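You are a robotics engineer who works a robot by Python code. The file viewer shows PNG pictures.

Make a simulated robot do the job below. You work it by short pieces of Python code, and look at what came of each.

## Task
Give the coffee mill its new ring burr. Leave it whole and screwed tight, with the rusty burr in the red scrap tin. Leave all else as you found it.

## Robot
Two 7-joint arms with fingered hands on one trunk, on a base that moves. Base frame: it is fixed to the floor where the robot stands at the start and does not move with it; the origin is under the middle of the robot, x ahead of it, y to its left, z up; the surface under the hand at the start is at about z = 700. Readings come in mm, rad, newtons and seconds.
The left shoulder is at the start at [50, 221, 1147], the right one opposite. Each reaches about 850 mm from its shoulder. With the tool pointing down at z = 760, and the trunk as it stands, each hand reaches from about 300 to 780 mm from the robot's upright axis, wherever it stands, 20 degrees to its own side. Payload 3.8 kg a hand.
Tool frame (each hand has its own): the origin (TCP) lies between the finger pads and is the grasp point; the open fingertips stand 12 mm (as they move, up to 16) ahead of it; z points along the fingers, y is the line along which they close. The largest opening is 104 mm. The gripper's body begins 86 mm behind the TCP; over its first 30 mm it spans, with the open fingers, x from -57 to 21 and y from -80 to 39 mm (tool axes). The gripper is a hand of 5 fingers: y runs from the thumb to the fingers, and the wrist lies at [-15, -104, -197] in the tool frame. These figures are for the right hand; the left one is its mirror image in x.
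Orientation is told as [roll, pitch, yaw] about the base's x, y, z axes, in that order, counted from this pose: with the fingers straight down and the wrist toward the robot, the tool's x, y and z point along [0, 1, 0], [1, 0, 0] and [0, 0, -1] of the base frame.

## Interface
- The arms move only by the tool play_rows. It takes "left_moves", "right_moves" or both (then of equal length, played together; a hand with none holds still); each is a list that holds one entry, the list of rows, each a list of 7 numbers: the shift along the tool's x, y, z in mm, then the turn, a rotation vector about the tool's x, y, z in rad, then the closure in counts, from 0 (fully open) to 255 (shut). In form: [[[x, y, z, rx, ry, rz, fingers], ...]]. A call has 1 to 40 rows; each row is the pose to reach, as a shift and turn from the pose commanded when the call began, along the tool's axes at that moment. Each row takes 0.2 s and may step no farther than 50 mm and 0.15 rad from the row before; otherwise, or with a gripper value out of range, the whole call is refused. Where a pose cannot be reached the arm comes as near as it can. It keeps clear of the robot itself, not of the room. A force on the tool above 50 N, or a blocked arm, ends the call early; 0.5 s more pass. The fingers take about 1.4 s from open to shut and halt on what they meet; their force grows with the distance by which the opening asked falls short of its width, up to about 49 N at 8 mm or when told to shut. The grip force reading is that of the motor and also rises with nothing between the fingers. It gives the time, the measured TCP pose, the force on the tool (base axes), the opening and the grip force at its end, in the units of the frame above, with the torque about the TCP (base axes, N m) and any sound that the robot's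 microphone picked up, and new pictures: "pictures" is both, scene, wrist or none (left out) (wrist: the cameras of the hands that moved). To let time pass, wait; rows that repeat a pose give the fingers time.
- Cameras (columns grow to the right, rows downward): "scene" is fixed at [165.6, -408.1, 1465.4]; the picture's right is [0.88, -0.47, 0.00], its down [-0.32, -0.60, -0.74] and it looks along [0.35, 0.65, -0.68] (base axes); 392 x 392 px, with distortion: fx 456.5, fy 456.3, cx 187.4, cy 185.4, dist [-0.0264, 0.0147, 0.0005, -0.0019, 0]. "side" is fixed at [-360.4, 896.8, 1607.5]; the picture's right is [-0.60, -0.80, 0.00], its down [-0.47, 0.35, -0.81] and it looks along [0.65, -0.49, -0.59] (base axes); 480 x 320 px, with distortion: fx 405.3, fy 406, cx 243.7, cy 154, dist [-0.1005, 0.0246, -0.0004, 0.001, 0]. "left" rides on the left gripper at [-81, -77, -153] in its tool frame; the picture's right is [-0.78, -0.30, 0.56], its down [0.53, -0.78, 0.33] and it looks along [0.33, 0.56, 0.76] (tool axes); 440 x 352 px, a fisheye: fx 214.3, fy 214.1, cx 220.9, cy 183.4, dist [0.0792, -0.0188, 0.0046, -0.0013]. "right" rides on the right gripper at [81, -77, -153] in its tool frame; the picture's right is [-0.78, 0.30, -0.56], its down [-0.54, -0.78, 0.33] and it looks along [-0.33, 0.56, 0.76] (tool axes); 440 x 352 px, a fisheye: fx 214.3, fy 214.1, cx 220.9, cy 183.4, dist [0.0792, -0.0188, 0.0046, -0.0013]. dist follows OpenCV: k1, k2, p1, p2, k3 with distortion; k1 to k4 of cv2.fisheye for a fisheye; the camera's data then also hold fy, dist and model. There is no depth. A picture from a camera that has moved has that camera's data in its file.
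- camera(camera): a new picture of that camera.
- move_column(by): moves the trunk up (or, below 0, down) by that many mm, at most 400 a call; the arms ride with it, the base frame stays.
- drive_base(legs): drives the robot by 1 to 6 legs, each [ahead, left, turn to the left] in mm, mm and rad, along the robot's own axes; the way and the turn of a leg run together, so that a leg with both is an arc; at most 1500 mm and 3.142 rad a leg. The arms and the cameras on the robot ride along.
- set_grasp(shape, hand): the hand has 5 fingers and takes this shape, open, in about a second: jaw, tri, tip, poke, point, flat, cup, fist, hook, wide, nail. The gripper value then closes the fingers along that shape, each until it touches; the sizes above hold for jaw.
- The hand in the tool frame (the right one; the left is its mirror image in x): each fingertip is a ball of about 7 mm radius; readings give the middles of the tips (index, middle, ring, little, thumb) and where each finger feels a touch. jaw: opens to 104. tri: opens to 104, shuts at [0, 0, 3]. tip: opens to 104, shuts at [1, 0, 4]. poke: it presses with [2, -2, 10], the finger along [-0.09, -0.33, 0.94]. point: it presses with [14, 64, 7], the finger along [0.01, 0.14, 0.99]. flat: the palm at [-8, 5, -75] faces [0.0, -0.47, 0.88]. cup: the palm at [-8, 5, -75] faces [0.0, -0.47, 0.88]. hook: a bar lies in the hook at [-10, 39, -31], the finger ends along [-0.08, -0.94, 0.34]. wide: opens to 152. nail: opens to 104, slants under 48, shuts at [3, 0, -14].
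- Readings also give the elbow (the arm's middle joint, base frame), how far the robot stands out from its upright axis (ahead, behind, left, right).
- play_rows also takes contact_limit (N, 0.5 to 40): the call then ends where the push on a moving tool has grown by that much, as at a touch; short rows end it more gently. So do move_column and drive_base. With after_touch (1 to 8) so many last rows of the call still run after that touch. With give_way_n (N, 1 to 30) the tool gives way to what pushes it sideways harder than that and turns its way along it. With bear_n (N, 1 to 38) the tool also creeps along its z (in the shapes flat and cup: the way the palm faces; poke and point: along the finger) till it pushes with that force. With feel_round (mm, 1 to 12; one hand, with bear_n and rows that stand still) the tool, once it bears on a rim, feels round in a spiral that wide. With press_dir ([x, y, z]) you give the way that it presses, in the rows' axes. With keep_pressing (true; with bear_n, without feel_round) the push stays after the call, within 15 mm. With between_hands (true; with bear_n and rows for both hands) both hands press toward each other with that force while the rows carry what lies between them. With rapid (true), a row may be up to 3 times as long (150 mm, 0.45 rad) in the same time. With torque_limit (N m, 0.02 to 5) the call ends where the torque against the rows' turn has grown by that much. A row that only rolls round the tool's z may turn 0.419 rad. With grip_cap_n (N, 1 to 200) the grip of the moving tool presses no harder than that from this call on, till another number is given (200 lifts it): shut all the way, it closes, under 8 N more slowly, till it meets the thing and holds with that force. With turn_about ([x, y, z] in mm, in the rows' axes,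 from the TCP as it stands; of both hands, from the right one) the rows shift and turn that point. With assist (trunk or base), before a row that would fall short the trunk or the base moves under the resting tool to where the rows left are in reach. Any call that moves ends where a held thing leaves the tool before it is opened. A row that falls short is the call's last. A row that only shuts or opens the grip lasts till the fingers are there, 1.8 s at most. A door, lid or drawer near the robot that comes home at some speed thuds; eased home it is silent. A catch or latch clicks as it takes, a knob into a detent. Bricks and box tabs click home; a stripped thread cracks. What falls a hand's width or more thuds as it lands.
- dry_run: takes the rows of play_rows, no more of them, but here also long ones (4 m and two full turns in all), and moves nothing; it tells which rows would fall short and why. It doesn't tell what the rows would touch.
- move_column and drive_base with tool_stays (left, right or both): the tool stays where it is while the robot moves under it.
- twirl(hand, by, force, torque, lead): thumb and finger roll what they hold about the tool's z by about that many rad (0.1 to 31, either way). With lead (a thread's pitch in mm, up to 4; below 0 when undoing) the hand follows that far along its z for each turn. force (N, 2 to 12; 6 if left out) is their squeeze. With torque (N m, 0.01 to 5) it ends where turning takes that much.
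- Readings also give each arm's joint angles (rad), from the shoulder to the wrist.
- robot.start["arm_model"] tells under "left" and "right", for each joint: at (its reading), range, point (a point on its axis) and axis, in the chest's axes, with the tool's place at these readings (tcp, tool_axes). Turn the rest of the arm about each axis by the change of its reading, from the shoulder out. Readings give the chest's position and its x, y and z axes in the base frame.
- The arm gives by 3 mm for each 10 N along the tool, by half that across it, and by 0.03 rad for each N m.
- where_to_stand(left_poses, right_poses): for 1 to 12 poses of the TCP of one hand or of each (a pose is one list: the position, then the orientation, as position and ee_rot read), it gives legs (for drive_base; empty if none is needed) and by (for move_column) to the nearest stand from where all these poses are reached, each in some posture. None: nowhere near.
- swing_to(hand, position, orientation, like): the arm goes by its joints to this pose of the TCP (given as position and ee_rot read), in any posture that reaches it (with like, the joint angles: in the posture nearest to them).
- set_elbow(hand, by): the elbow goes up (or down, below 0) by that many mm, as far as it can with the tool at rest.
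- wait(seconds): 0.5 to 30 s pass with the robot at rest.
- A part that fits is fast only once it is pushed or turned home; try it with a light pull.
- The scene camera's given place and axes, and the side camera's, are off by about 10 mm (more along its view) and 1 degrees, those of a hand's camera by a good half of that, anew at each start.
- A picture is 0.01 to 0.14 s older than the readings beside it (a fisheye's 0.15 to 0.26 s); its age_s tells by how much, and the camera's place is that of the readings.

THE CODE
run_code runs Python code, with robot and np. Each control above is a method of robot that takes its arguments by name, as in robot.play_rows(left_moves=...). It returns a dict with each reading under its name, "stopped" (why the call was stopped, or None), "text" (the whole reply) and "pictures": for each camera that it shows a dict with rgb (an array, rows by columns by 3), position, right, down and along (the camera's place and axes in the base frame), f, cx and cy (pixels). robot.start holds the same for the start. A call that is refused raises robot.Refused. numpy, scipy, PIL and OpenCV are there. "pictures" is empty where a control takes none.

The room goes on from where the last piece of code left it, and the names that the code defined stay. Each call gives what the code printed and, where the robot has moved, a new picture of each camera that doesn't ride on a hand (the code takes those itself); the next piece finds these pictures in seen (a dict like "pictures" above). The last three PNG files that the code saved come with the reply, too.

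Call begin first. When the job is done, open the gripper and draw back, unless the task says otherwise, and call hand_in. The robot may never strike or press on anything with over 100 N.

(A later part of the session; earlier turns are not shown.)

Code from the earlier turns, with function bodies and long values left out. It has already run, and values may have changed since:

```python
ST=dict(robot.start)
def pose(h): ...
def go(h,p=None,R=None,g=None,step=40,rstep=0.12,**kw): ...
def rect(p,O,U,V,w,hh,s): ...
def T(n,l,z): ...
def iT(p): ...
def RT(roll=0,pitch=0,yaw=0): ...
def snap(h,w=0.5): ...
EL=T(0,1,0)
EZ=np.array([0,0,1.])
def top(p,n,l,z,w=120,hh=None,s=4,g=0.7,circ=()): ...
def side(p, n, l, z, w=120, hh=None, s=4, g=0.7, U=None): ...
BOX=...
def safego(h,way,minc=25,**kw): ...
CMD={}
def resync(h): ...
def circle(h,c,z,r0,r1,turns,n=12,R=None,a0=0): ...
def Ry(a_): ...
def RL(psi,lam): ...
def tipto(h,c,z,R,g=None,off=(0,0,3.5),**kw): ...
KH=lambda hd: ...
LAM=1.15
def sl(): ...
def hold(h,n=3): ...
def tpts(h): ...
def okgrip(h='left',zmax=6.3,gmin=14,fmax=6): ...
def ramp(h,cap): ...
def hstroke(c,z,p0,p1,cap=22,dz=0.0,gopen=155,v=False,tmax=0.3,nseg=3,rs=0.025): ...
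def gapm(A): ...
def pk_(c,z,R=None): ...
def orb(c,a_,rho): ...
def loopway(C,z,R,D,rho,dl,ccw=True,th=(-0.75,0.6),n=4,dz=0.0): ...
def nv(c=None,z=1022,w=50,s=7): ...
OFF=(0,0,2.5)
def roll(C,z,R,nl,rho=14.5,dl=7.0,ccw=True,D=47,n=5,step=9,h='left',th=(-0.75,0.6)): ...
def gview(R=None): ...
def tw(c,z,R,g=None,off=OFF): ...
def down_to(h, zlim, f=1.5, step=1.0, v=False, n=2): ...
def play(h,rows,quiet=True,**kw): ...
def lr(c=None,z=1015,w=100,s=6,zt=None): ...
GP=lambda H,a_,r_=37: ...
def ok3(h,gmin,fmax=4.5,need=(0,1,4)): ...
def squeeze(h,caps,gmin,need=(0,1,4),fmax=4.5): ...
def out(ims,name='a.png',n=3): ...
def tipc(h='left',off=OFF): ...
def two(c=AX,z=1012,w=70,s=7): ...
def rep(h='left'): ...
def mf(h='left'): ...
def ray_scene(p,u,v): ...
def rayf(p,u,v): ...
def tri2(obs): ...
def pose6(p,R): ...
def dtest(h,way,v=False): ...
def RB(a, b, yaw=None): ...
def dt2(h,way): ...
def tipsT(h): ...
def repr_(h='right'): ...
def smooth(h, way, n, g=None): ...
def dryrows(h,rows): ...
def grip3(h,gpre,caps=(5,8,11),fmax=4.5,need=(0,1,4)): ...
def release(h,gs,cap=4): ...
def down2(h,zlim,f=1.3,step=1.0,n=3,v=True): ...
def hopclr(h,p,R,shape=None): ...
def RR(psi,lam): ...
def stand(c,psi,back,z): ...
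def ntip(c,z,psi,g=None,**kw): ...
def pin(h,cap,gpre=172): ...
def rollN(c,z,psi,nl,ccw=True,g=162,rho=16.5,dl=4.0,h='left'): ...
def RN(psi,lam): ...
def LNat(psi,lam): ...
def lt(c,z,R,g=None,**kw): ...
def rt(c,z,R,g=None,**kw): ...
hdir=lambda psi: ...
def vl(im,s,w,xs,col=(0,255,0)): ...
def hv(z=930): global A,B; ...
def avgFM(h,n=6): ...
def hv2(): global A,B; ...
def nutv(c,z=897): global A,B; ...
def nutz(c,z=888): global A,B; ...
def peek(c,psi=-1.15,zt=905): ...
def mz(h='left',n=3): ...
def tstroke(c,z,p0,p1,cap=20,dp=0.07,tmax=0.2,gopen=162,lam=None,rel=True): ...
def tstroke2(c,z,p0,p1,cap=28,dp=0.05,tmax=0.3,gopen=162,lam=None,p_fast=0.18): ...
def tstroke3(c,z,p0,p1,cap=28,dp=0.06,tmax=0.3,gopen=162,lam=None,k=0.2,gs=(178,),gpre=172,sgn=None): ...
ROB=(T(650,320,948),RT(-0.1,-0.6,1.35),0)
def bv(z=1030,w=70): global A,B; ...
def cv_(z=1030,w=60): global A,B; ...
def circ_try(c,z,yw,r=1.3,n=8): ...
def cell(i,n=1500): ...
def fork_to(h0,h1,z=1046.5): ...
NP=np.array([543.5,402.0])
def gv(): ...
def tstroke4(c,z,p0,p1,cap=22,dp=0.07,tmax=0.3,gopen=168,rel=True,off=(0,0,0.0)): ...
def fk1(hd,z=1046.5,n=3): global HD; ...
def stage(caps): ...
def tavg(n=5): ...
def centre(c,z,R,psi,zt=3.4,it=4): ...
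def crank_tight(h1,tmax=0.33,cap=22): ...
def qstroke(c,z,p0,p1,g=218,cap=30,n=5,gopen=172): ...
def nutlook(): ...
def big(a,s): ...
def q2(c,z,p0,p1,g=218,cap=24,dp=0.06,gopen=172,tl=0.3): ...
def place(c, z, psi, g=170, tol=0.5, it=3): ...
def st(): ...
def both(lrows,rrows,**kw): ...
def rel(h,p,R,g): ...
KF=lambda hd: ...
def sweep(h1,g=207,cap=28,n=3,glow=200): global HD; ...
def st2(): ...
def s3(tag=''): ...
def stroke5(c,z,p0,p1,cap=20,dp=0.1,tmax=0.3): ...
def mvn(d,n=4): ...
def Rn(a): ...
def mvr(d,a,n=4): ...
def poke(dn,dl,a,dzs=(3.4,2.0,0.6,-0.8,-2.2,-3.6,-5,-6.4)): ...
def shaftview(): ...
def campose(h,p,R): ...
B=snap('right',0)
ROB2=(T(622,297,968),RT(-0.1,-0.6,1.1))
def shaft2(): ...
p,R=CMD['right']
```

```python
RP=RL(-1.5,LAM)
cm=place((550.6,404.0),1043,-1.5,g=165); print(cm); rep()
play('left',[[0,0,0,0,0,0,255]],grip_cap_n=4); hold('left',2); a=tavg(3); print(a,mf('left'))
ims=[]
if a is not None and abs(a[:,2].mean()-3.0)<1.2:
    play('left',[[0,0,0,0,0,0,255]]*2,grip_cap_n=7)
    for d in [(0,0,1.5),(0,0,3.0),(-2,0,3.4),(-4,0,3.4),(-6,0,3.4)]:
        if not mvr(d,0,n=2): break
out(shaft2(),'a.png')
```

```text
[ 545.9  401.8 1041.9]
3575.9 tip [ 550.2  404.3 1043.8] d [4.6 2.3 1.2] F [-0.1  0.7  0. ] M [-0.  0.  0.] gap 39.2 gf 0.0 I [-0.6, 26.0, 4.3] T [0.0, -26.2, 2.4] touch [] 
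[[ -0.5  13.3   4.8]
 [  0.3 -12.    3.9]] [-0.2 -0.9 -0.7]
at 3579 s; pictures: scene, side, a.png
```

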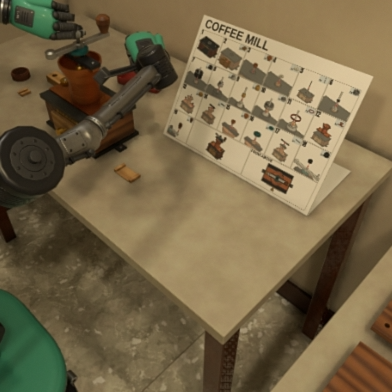

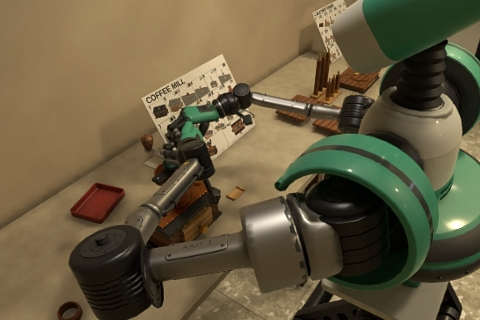

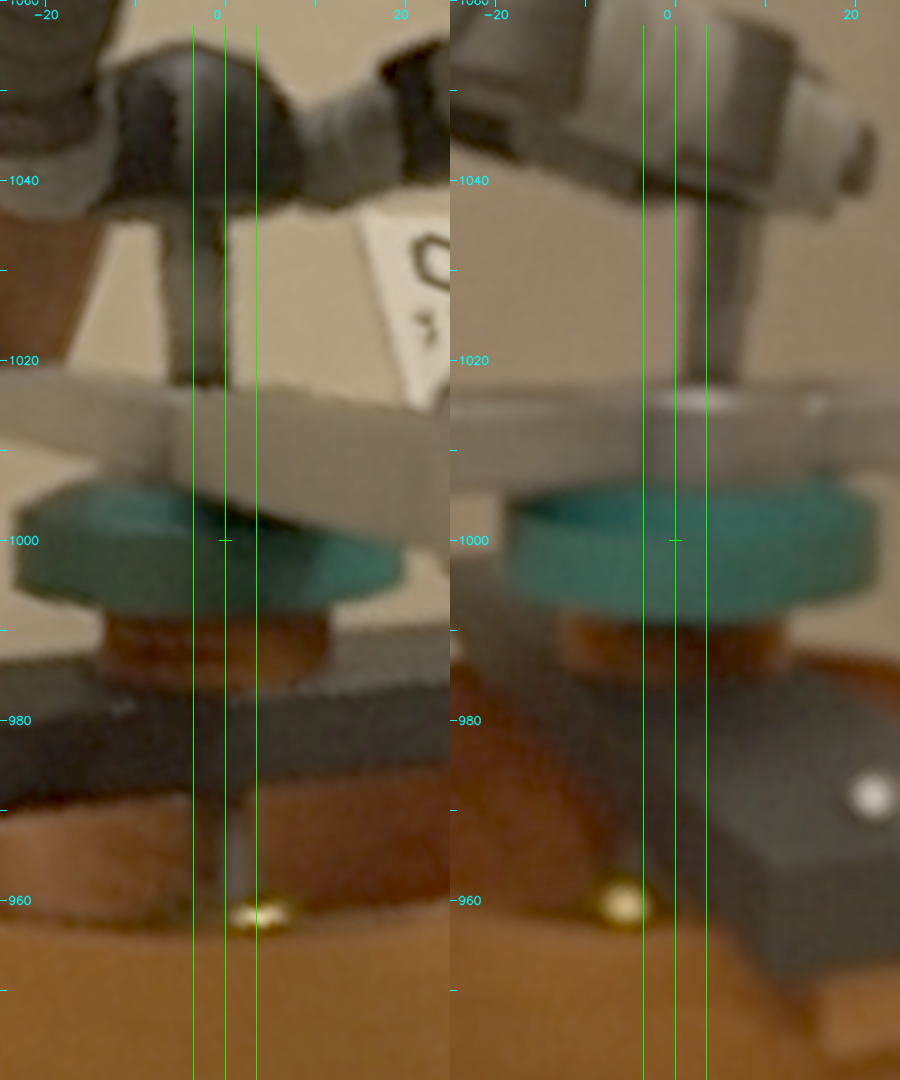

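```python
play('left',[[0,0,0,0,0,0,170]]); resync('left')
cm=place((552.8,403.6),1042.6,-1.5,g=170); print(cm); rep()
play('left',[[0,0,0,0,0,0,255]],grip_cap_n=4); hold('left',1); a=tavg(5); print(a,mf('left'),ST['left_fingertips'][0],ST['left_fingertips'][4])
if a is not None and abs(a[:,2].mean()-3.1)<0.7:
    play('left',[[0,0,0,0,0,0,255]]*2,grip_cap_n=7)
    for d in [(0,0,1.5),(0,0,3.0),(-2,0,3.4),(-4,0,3.4),(-6,0,3.4),(-7.5,0,3.4)]:
        if not mvr(d,0,n=2): break
out(shaft2(),'a.png')
```

```text
[ 552.8  403.6 1042.6]
3581.9 tip [ 553.1  404.1 1042.1] d [ 0.3  0.5 -0.5] F [-0.3  0.6  0. ] M [0. 0. 0.] gap 34.2 gf 0.0 I [-0.4, 24.9, 4.7] T [-1.0, -24.9, 3.1] touch [] 
[[ -0.9  11.9   2.8]
 [ -0.9 -13.1   2.1]] [0.5 0.2 0. ] [-0.2, 17.6, 3.8] [0.3, -19.2, 3.8]
(0, 0, 1.5) 0 [ 553.2  403.4 1042.7] [-0.8  0.2 -1.7] [-1.0, 12.3, 2.6] [-2.1, -13.2, 0.7]
(0, 0, 3.0) 0 [ 552.4  403.4 1045.4] [-0.3  0.2 -2.7] [-0.2, 11.9, 2.8] [-1.4, -12.9, 1.2]
(-2, 0, 3.4) 0 [ 552.3  402.4 1044.6] [-0.2 -0.2 -2.6] [-1.5, 12.2, 3.2] [-1.0, -13.0, 1.2]
(-4, 0, 3.4) 0 [ 549.4  403.8 1044. ] [-0.  -0.4 -2.6] [-0.6, 12.3, 2.9] [-0.6, -12.3, 1.7]
(-6, 0, 3.4) 0 [ 546.2  404.2 1045.1] [ 0.5  0.4 -0.4] [-0.9, 11.7, 3.3] [-0.6, -12.0, 2.6]
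(-7.5, 0, 3.4) 0 [ 545.6  403.9 1045.7] [0.7 0.2 0.2] [-0.5, 11.5, 3.1] [0.1, -11.8, 2.4]
at 3593 s; pictures: scene, side, a.png
```

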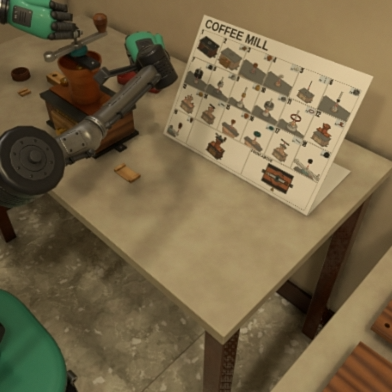

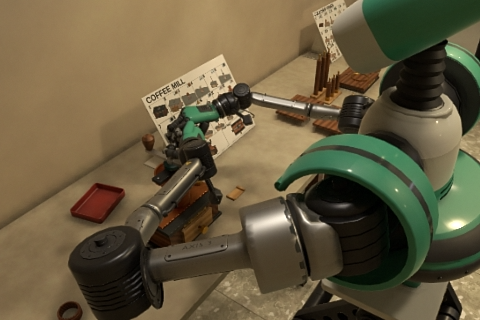

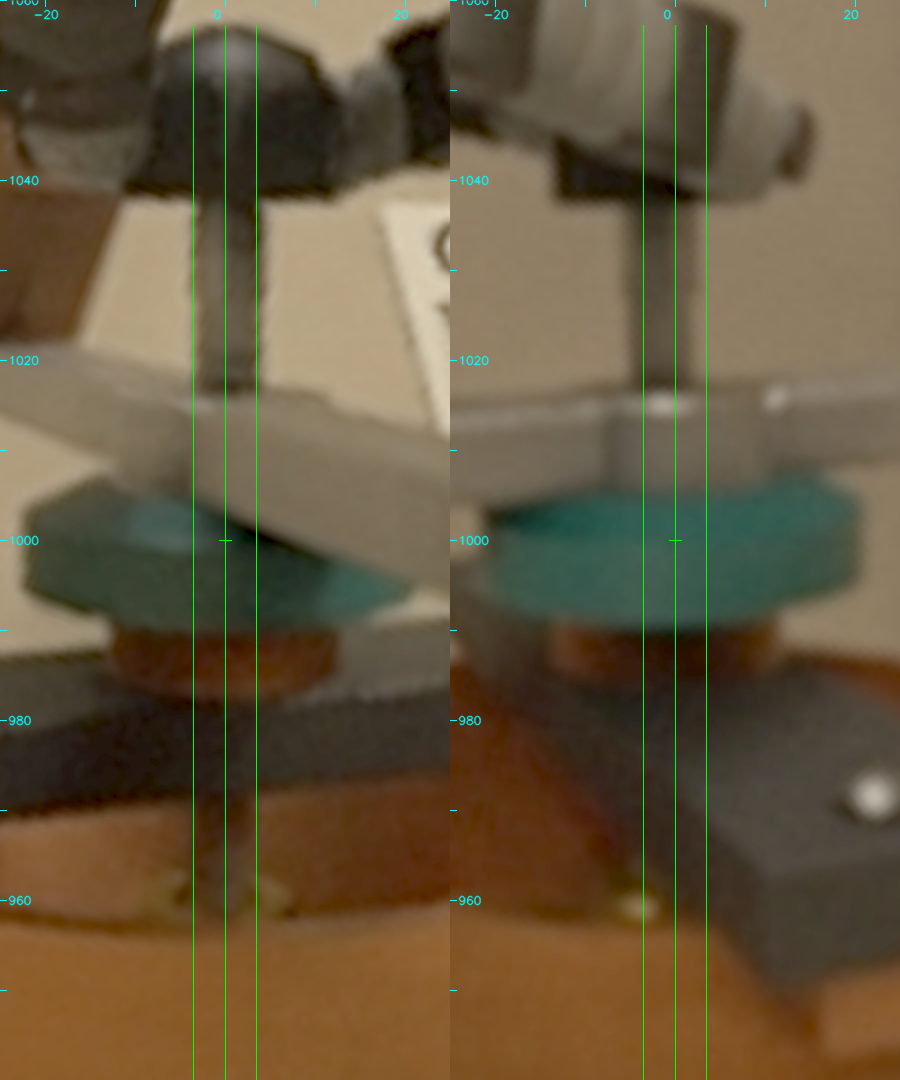

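```python
DZ=3.2
def drag(pts,a=0.0):
    global DZ
    R=Rn(a)@RP
    for d in pts:
        go('left',T(*(cm+np.array([d[0],d[1],DZ])))-R@np.array(OFF),R,step=1.2); hold('left',2); t=tpts('left'); F=mf('left')
        print(d,round(DZ,1),tipc().round(1),F,t[0],t[4])
        if t[0] is None or t[4] is None or np.linalg.norm(F)>5 or abs((t[0][2]+t[4][2])/2-3)>2: return None
        if F[2]<-0.6:
            for k in range(3):
                DZ-=1.2; go('left',T(*(cm+np.array([d[0],d[1],DZ])))-R@np.array(OFF),R,step=1.2); hold('left',2); F=mf('left'); print('   down',round(DZ,1),F)
                if F[2]>0.0: break
            else: return d
        elif F[2]>1.8: DZ+=0.6
    return False
res=drag([(-7.3,x) for x in (0.8,1.6,2.4,3.2)]); print(res)
out(shaft2(),'a.png')
```

```text
(-7.3, 0.8) 3.2 [ 545.5  404.3 1045.4] [ 0.7 -0.3 -0. ] [-1.3, 11.3, 2.9] [0.7, -12.3, 0.7]
(-7.3, 1.6) 3.2 [ 545.4  404.4 1045.4] [ 0.8 -0.3  0.2] [-0.5, 12.2, 3.1] [-1.0, -12.7, 0.2]
(-7.3, 2.4) 3.2 [ 544.6  405.5 1045.6] [ 0.4 -1.   0.7] [-0.8, 10.8, 2.9] [0.7, -12.0, 1.2]
(-7.3, 3.2) 3.2 [ 544.6  405.5 1045.6] [-0.2 -0.7  0.8] [-1.1, 11.2, 2.9] [1.0, -12.0, 1.6]
False
at 3597 s; pictures: scene, side, a.png
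```

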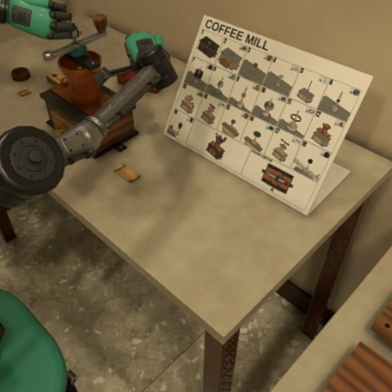

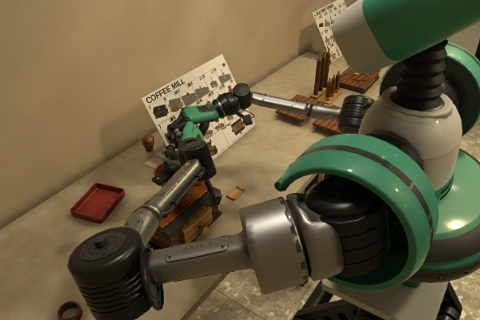

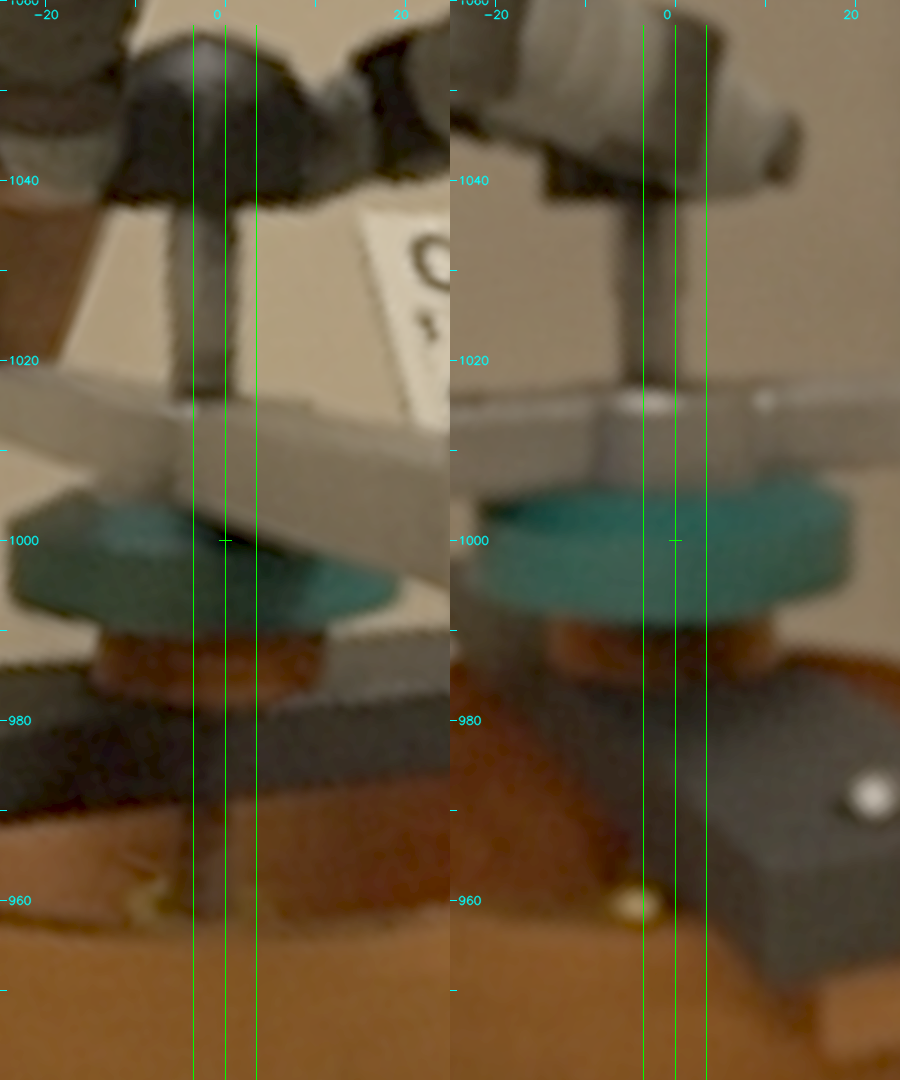

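```python
mvr((-7.3,3.2,5.6),0,n=2); mvr((-5.9,0.6,5.8),0,n=3)
out(shaft2(),'a.png')
```

```text
(-7.3, 3.2, 5.6) 0 [ 545.3  405.3 1046.6] [ 0.2 -0.5 -2.2] [-1.2, 10.9, 2.5] [0.2, -12.8, 2.0]
(-5.9, 0.6, 5.8) 0 [ 546.5  403.4 1046.7] [-0.1 -0.  -2.2] [-0.8, 9.8, 3.1] [0.4, -12.4, 1.5]
at 3600 s; pictures: scene, side, a.png
```

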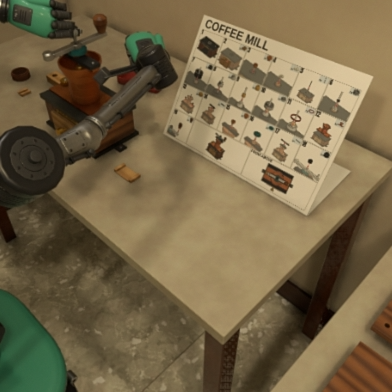

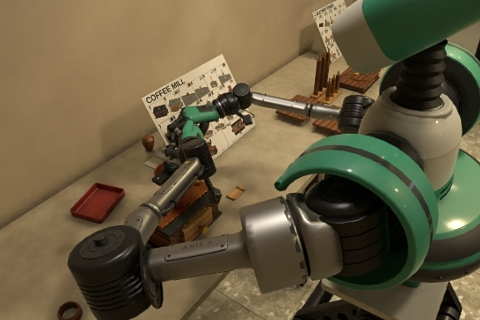

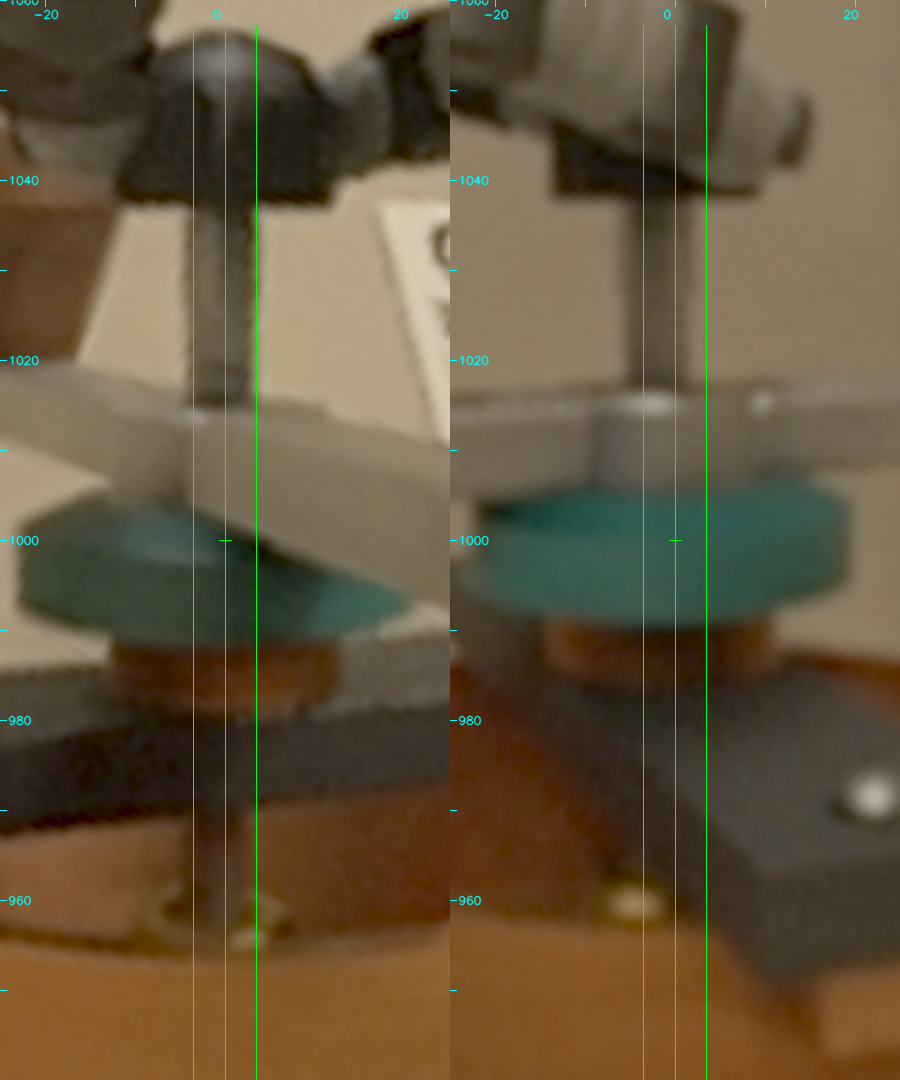

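```python
play('left',[[0,0,0,0,0,0,255]]*2,grip_cap_n=9)
mvr((-5.3,-1.6,6.2),-0.01,n=3)
ims=shaft2()
for dz in (4.8,3.4,2.0,0.6,-0.8,-2.2,-3.6):
    if not mvr((-5.3,-1.6,dz),-0.01,n=2): break
    if mf('left')[2]>0.8: break
out(ims+shaft2(),'a.png',4)
```

```text
(-5.3, -1.6, 6.2) -0.01 [ 547.7  402.4 1046.6] [-0.1  0.8 -2. ] [-1.0, 9.7, 3.0] [0.0, -12.7, 2.3]
(-5.3, -1.6, 4.8) -0.01 [ 546.5  401.9 1047.5] [-0.1  0.6 -0.5] [-1.4, 9.0, 2.2] [0.5, -13.5, 1.3]
(-5.3, -1.6, 3.4) -0.01 [ 548.4  401.7 1046.3] [-0.6  0.6  1.5] [-1.7, 10.0, 2.8] [1.6, -12.9, 2.2]
at 3604 s; pictures: scene, side, a.png
```

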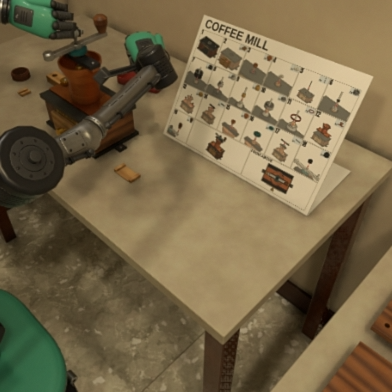

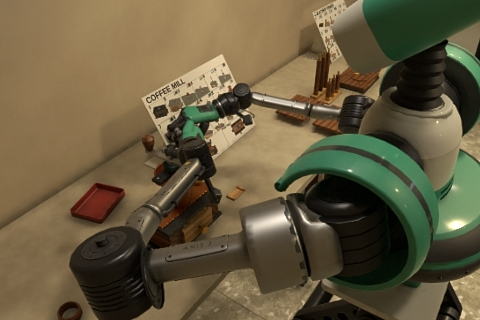

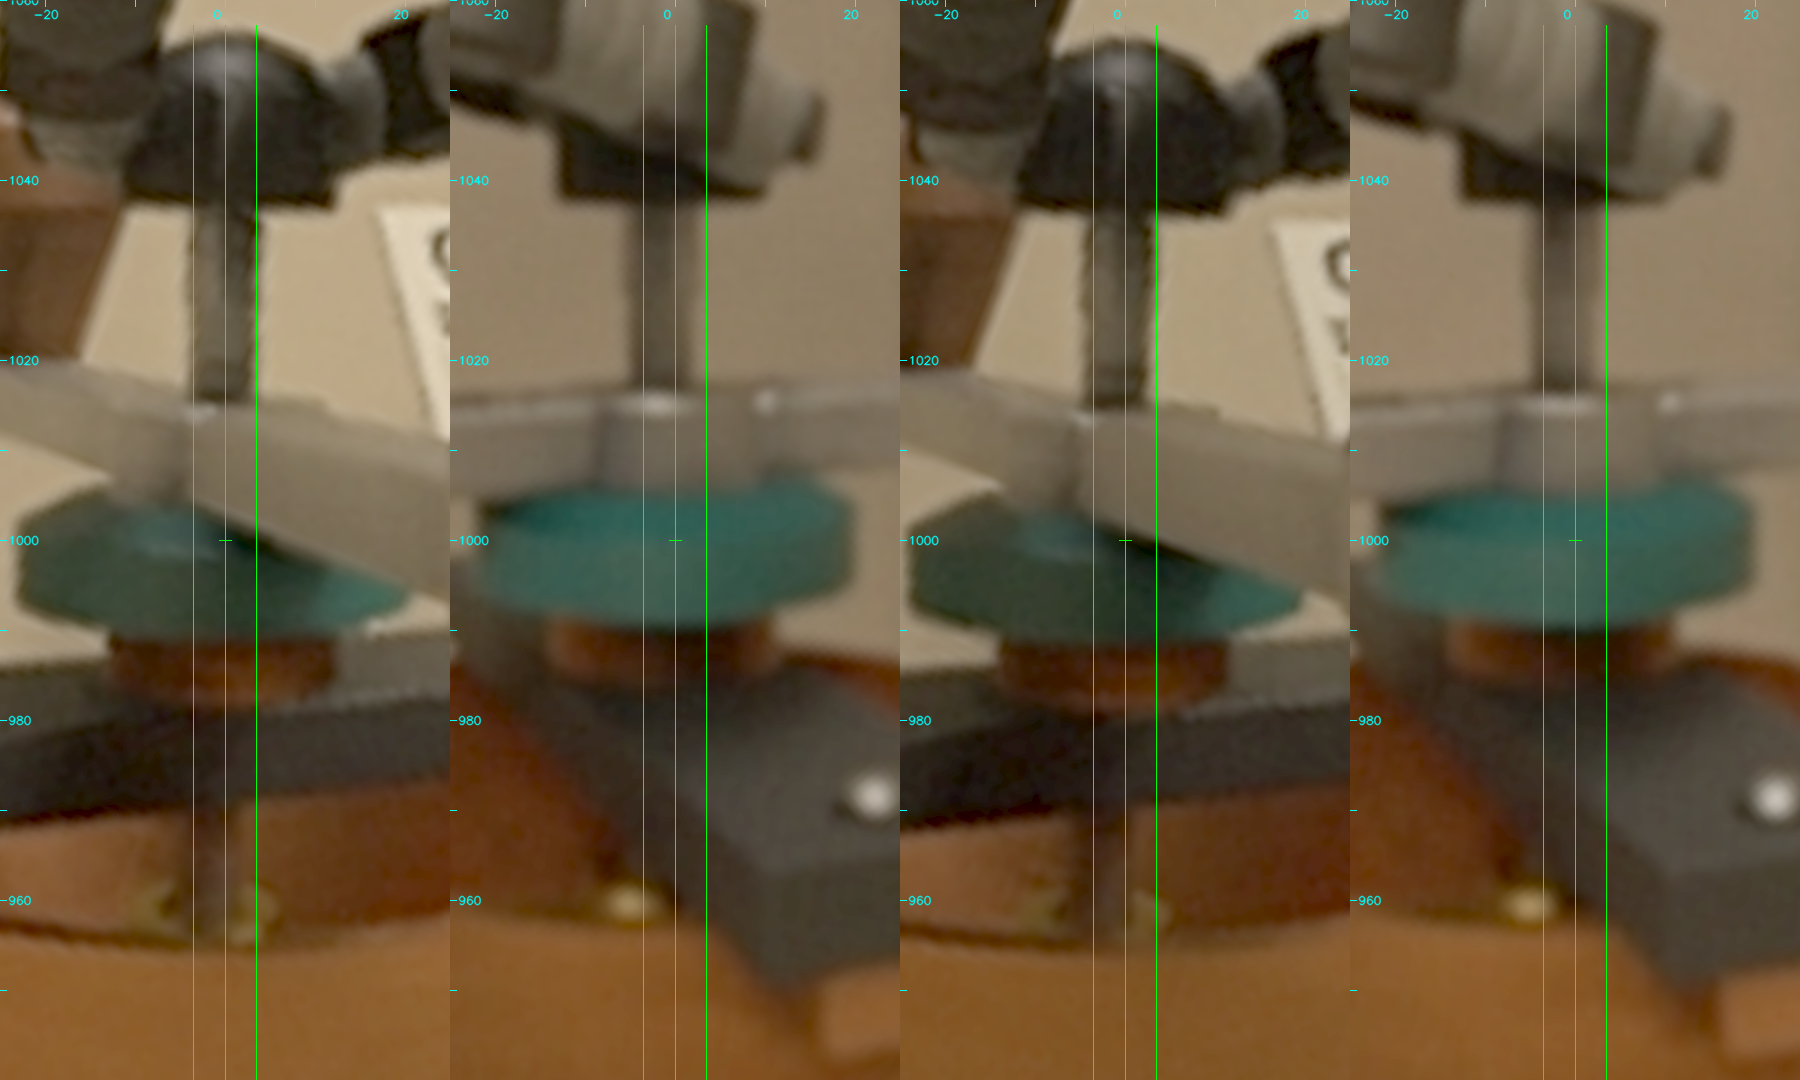

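```python
def wide2(s=8):
    A=snap('left',0); B=snap('right',0); ims=[]
    for X in (A,B):
        im=side(X,*NP,975,116,150,s,g=0.55); ims.append(vl(im,s,116,(-50,-33,0,33,50)))
    return ims
out(wide2(),'a.png')
```

```text
at 3604 s; pictures: a.png
```

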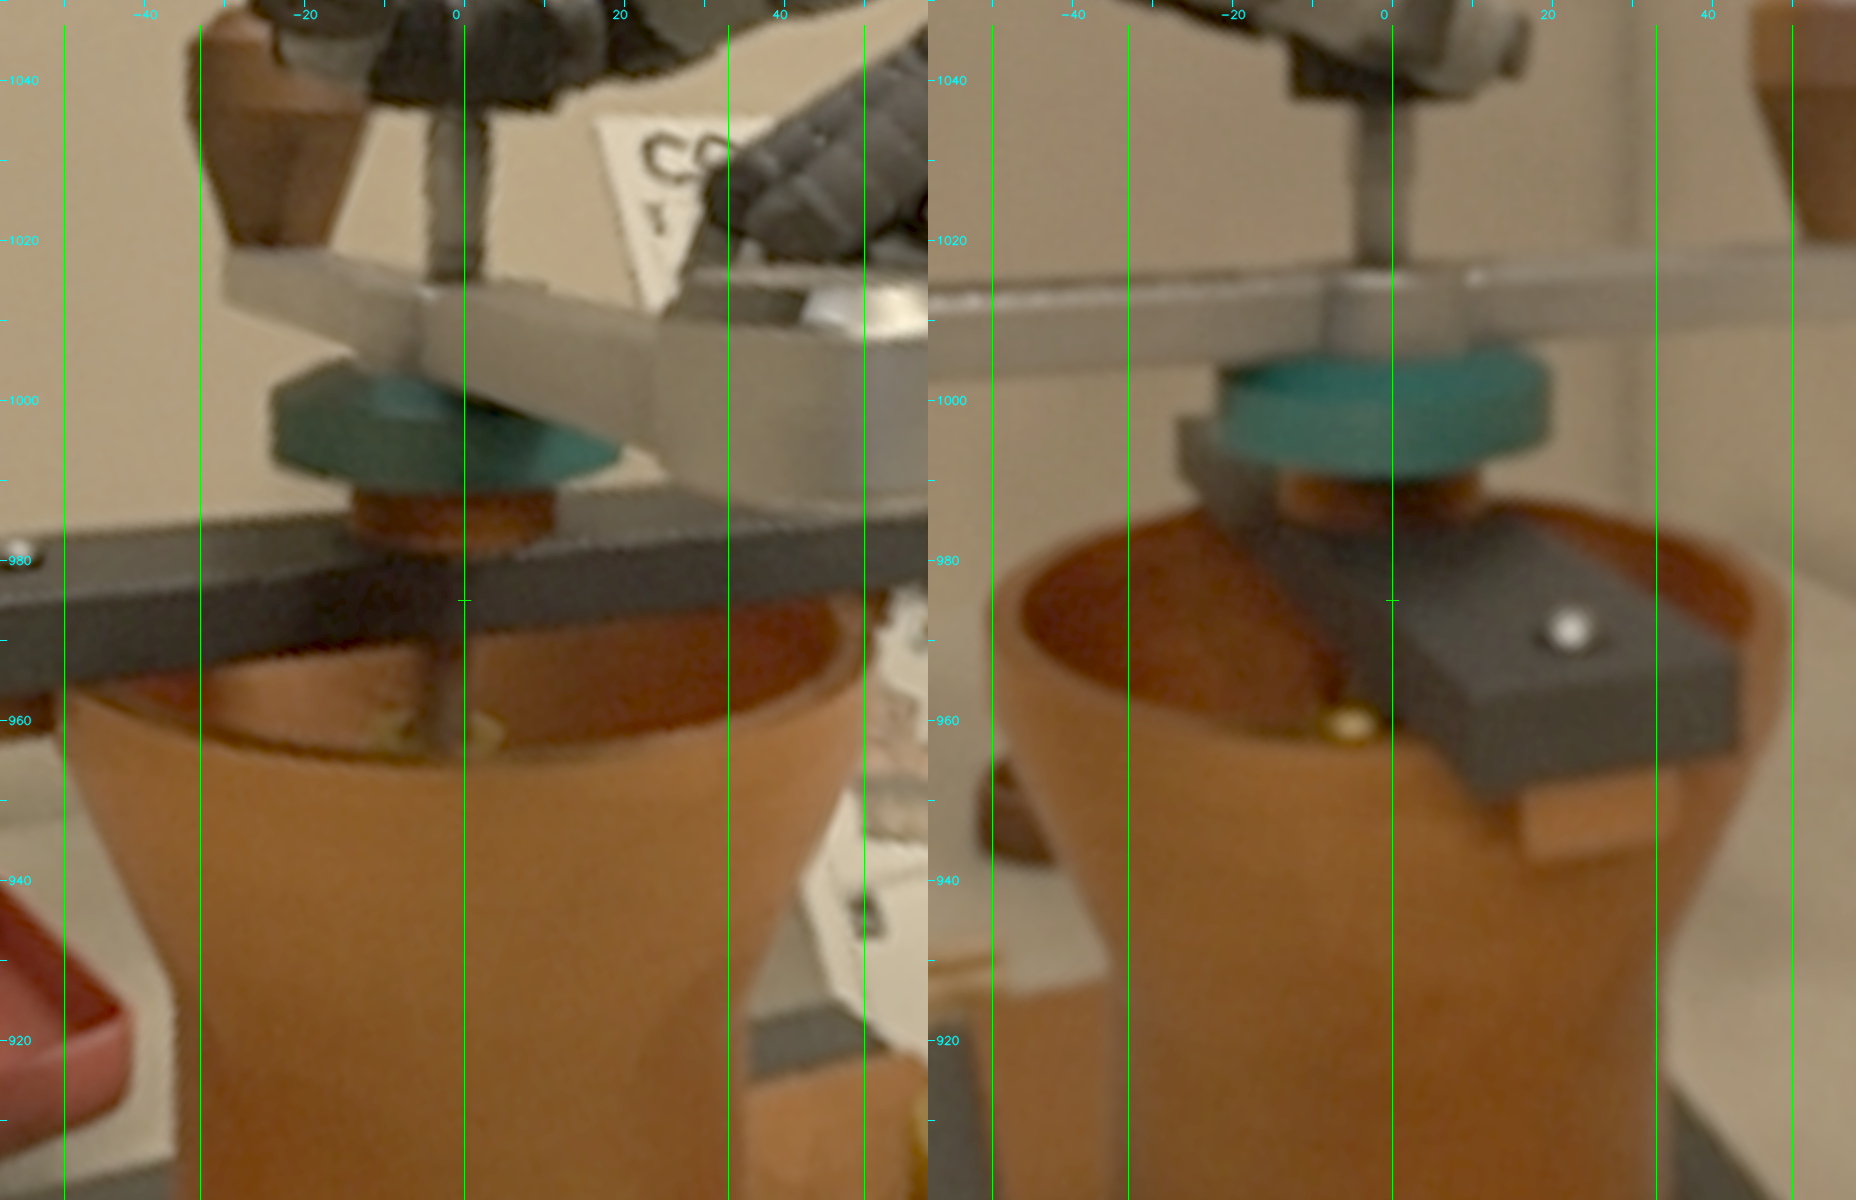

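```python
from scipy.ndimage import gaussian_filter1d as gf1
def prof(X,z0,z1,w=100,s=10):
    c=T(*NP,(z0+z1)/2); d=c-X['position']; d[2]=0; d/=np.linalg.norm(d); U=np.cross(d,EZ)
    im=rect(X,c-U*w/2+EZ*(z1-z0)/2,U,-EZ,w,z1-z0,s).astype(float)
    return np.arange(im.shape[1])/s-w/2,im.mean(0)
def edge(x,P,lo,hi,sg=None):
    G=np.gradient(gf1(P,5,axis=0),axis=0); g=np.linalg.norm(G,axis=1) if sg is None else sg*G.sum(1)
    m=(x>=lo)&(x<=hi); return x[m][np.argmax(g[m])]
def meas(h):
    X=snap(h,0)
    x,P=prof(X,908,922); hc=(edge(x,P,-39,-32)+edge(x,P,32,39))/2
    x,P=prof(X,1027,1034); s1=(edge(x,P,-9,0,-1)+edge(x,P,-1,9,1))/2
    x,P=prof(X,1018,1023); s2=(edge(x,P,-9,0,-1)+edge(x,P,-1,9,1))/2
    s3=None
    if h=='left': x,P=prof(X,963,969); s3=(edge(x,P,-9,0,-1)+edge(x,P,-2,7,1))/2
    r=dict(hop=round(hc,1),z1030=round(s1-hc,1),z1020=round(s2-hc,1))
    if s3 is not None: r['z966']=round(s3-hc,1); r['foot']=round(s3-hc+(s3-s1)*86/64,1)
    return r
print(meas('left'),meas('right'))
mvr((-5.3,-1.6,6.6),-0.01,n=2); mvr((-5.5,0.2,6.6),-0.03,n=3)
print(meas('left'),meas('right'))
out(wide2(),'a.png')
```

```text
{'hop': np.float64(-1.2), 'z1030': np.float64(0.5), 'z1020': np.float64(0.2), 'z966': np.float64(-1.4), 'foot': np.float64(-4.0)} {'hop': np.float64(-0.6), 'z1030': np.float64(-0.7), 'z1020': np.float64(-0.8)}
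(-5.3, -1.6, 6.6) -0.01 [ 547.7  401.8 1049.8] [ 0.1  0.6 -2.3] [-1.0, 9.0, 2.9] [0.1, -12.7, 2.5]
(-5.5, 0.2, 6.6) -0.03 [ 547.4  401.9 1049. ] [ 0.2 -0.2 -2. ] [-0.9, 10.3, 2.5] [-0.2, -12.0, 1.1]
{'hop': np.float64(-0.3), 'z1030': np.float64(0.4), 'z1020': np.float64(0.3), 'z966': np.float64(-1.6), 'foot': np.float64(-4.4)} {'hop': np.float64(-0.6), 'z1030': np.float64(-1.9), 'z1020': np.float64(-1.8)}
at 3609 s; pictures: scene, side, a.png
```

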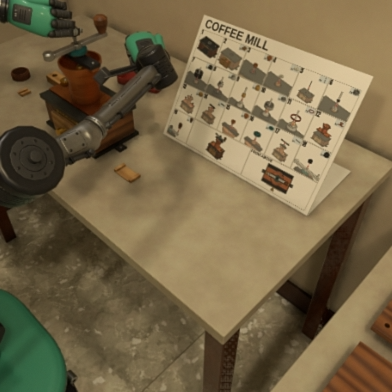

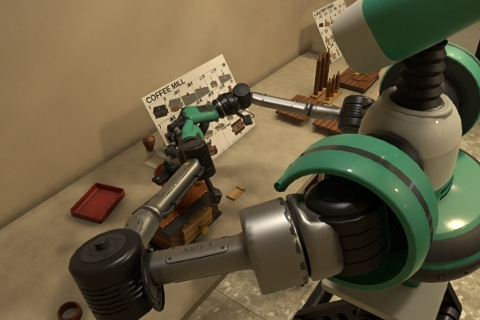

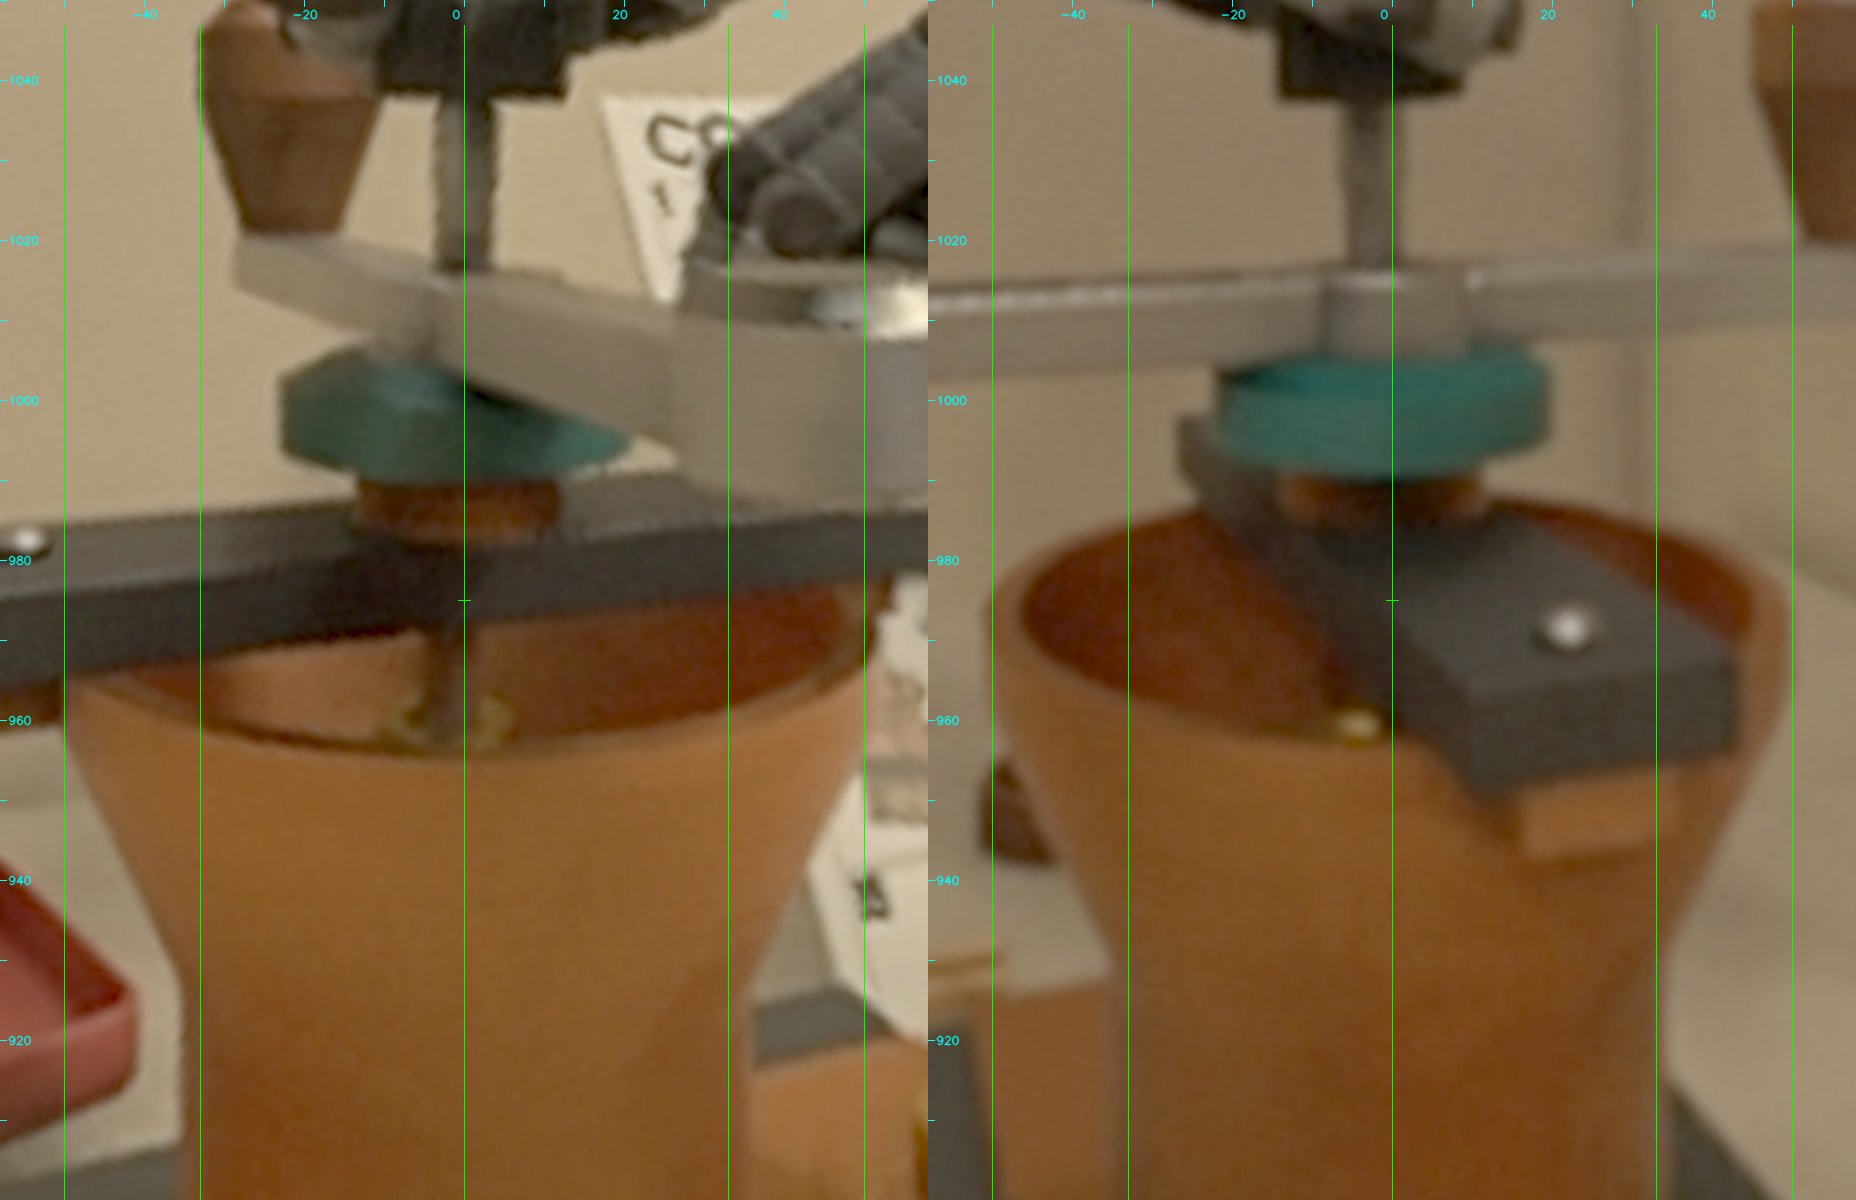

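```python
mvr((-5.5,0.2,4.6),-0.02,n=2)
play('left',[[0,0,0,0,0,0,180]],grip_cap_n=4); hold('left',1); print(meas('left'),meas('right'))
resync('left')
cm=place((544.8,403.0),1042.0,-1.5,g=180); print(cm); rep()
play('left',[[0,0,0,0,0,0,255]],grip_cap_n=4); hold('left',1); a=tavg(5); print(a,mf('left'),ST['left_fingertips'][0],ST['left_fingertips'][4])
print(meas('left'),meas('right'))
out(shaft2(),'a.png')
```

```text
(-5.5, 0.2, 4.6) -0.02 [ 546.2  402.4 1047.8] [-0.3 -0.4  0.8] [-1.3, 10.2, 3.1] [1.3, -12.3, 1.9]
{'hop': np.float64(0.1), 'z1030': np.float64(0.6), 'z1020': np.float64(0.5), 'z966': np.float64(-1.2), 'foot': np.float64(-3.5)} {'hop': np.float64(-0.6), 'z1030': np.float64(-2.2), 'z1020': np.float64(-2.0)}
[ 545.2  404.1 1041.7]
3615.3 tip [ 545.1  402.8 1042.8] d [-0.3 -1.1  0.5] F [-0.4 -0.5  0.2] M [-0.  0.  0.] gap 30.9 gf 0.0 I [0.5, 22.4, 4.8] T [-0.1, -22.9, 2.9] touch [] 
[[ -1.   11.9   3.1]
 [ -1.2 -10.9   2.2]] [-0.3  0.2  0.1] [0.0, 16.6, 4.6] [0.1, -17.0, 3.4]
{'hop': np.float64(-0.5), 'z1030': np.float64(1.4), 'z1020': np.float64(1.3), 'z966': np.float64(-0.5), 'foot': np.float64(-3.2)} {'hop': np.float64(-0.7), 'z1030': np.float64(-1.9), 'z1020': np.float64(-1.8)}
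at 3619 s; pictures: scene, side, a.png
```

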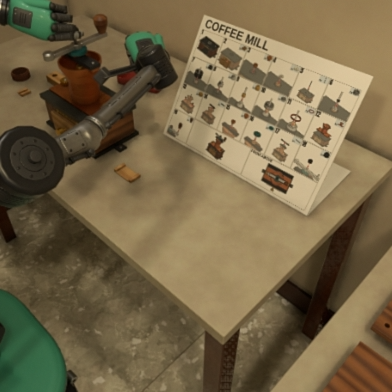

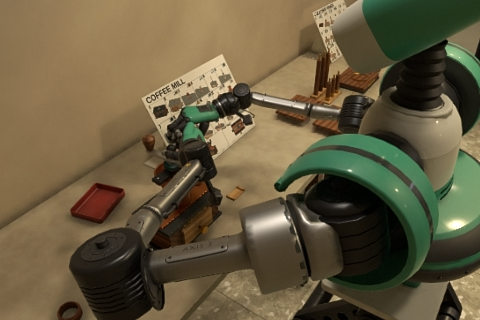

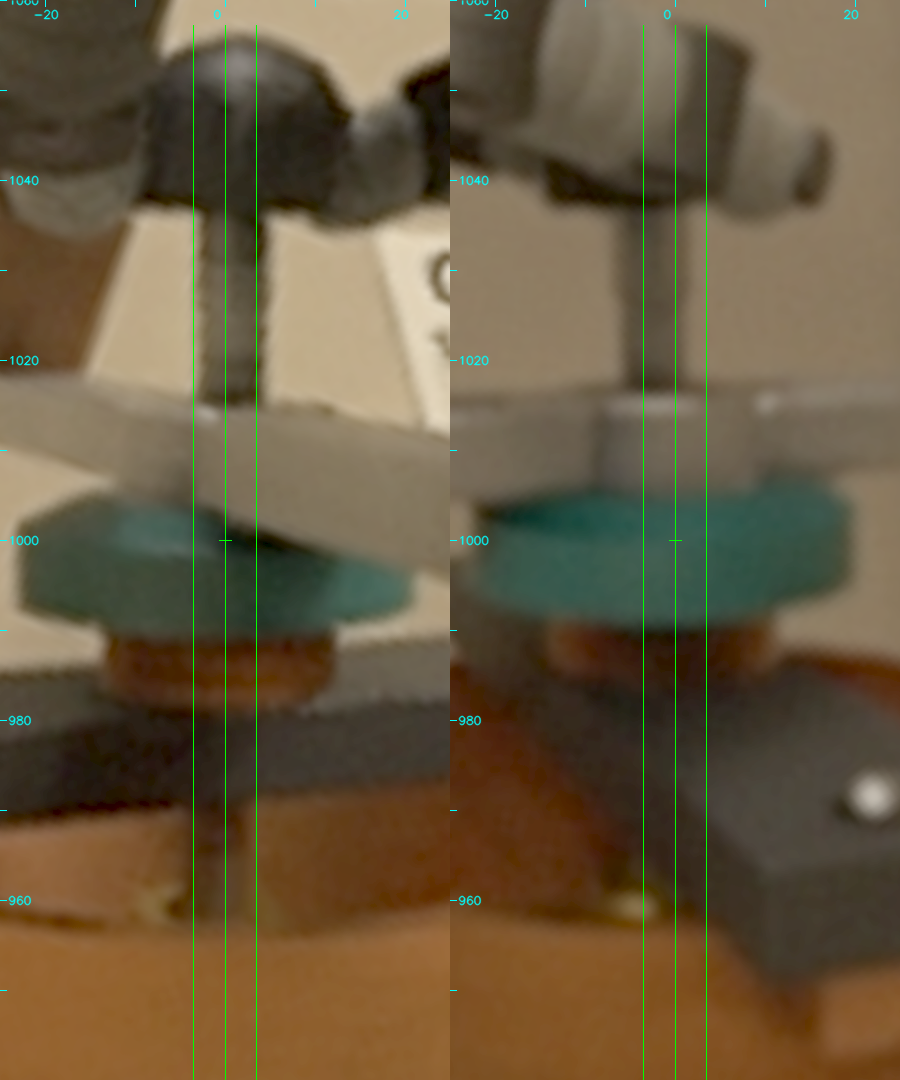

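```python
play('left',[[0,0,0,0,0,0,255]]*2,grip_cap_n=8)
fm=lambda d:{k:float(v) for k,v in d.items()}
mvr((0,0,2),0,n=1); mvr((0,0,3.8),0,n=2); print(fm(meas('left')),fm(meas('right')))
mvr((1.2,1.8,3.8),-0.01,n=2); print(fm(meas('left')),fm(meas('right')))
```

```text
(0, 0, 2) 0 [ 544.9  403.1 1044.4] [ 0.4  0.2 -2.3] [-1.3, 11.9, 3.1] [-1.0, -10.8, 2.1]
(0, 0, 3.8) 0 [ 545.4  404.2 1046.2] [ 0.   0.1 -2.6] [-1.4, 12.4, 2.9] [-1.2, -10.8, 2.0]
{'hop': -1.5, 'z1030': 1.0, 'z1020': 0.9, 'z966': -1.4, 'foot': -4.7} {'hop': -0.7, 'z1030': -2.8, 'z1020': -2.6}
(1.2, 1.8, 3.8) -0.01 [ 546.   406.3 1046.7] [ 1.3 -0.3  0.1] [-1.2, 11.1, -2.4] [-1.0, -9.7, -4.0]
{'hop': -0.6, 'z1030': 2.2, 'z1020': 2.1, 'z966': 0.6, 'foot': -1.6} {'hop': -0.8, 'z1030': 3.7, 'z1020': 2.1}
at 3624 s; pictures: scene, side
```

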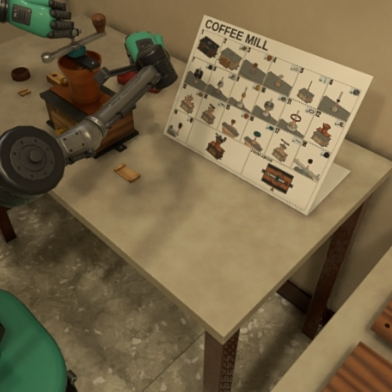

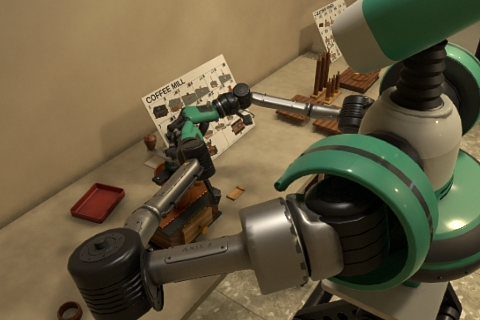

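```python
out(wide2(),'a.png'); rep()
```

```text
3624.3 tip [ 546.   406.3 1046.7] d [-0.4  0.4  1.2] F [ 1.4 -0.   1.6] M [-0.  0.  0.] gap 14.2 gf 3.6 I [-0.8, 10.2, 2.7] T [-0.3, -11.2, 2.7] touch [(0, [-1.2, 11.1, -2.4]), (4, [-1.0, -9.7, -4.0])]
at 3624 s; pictures: a.png
```

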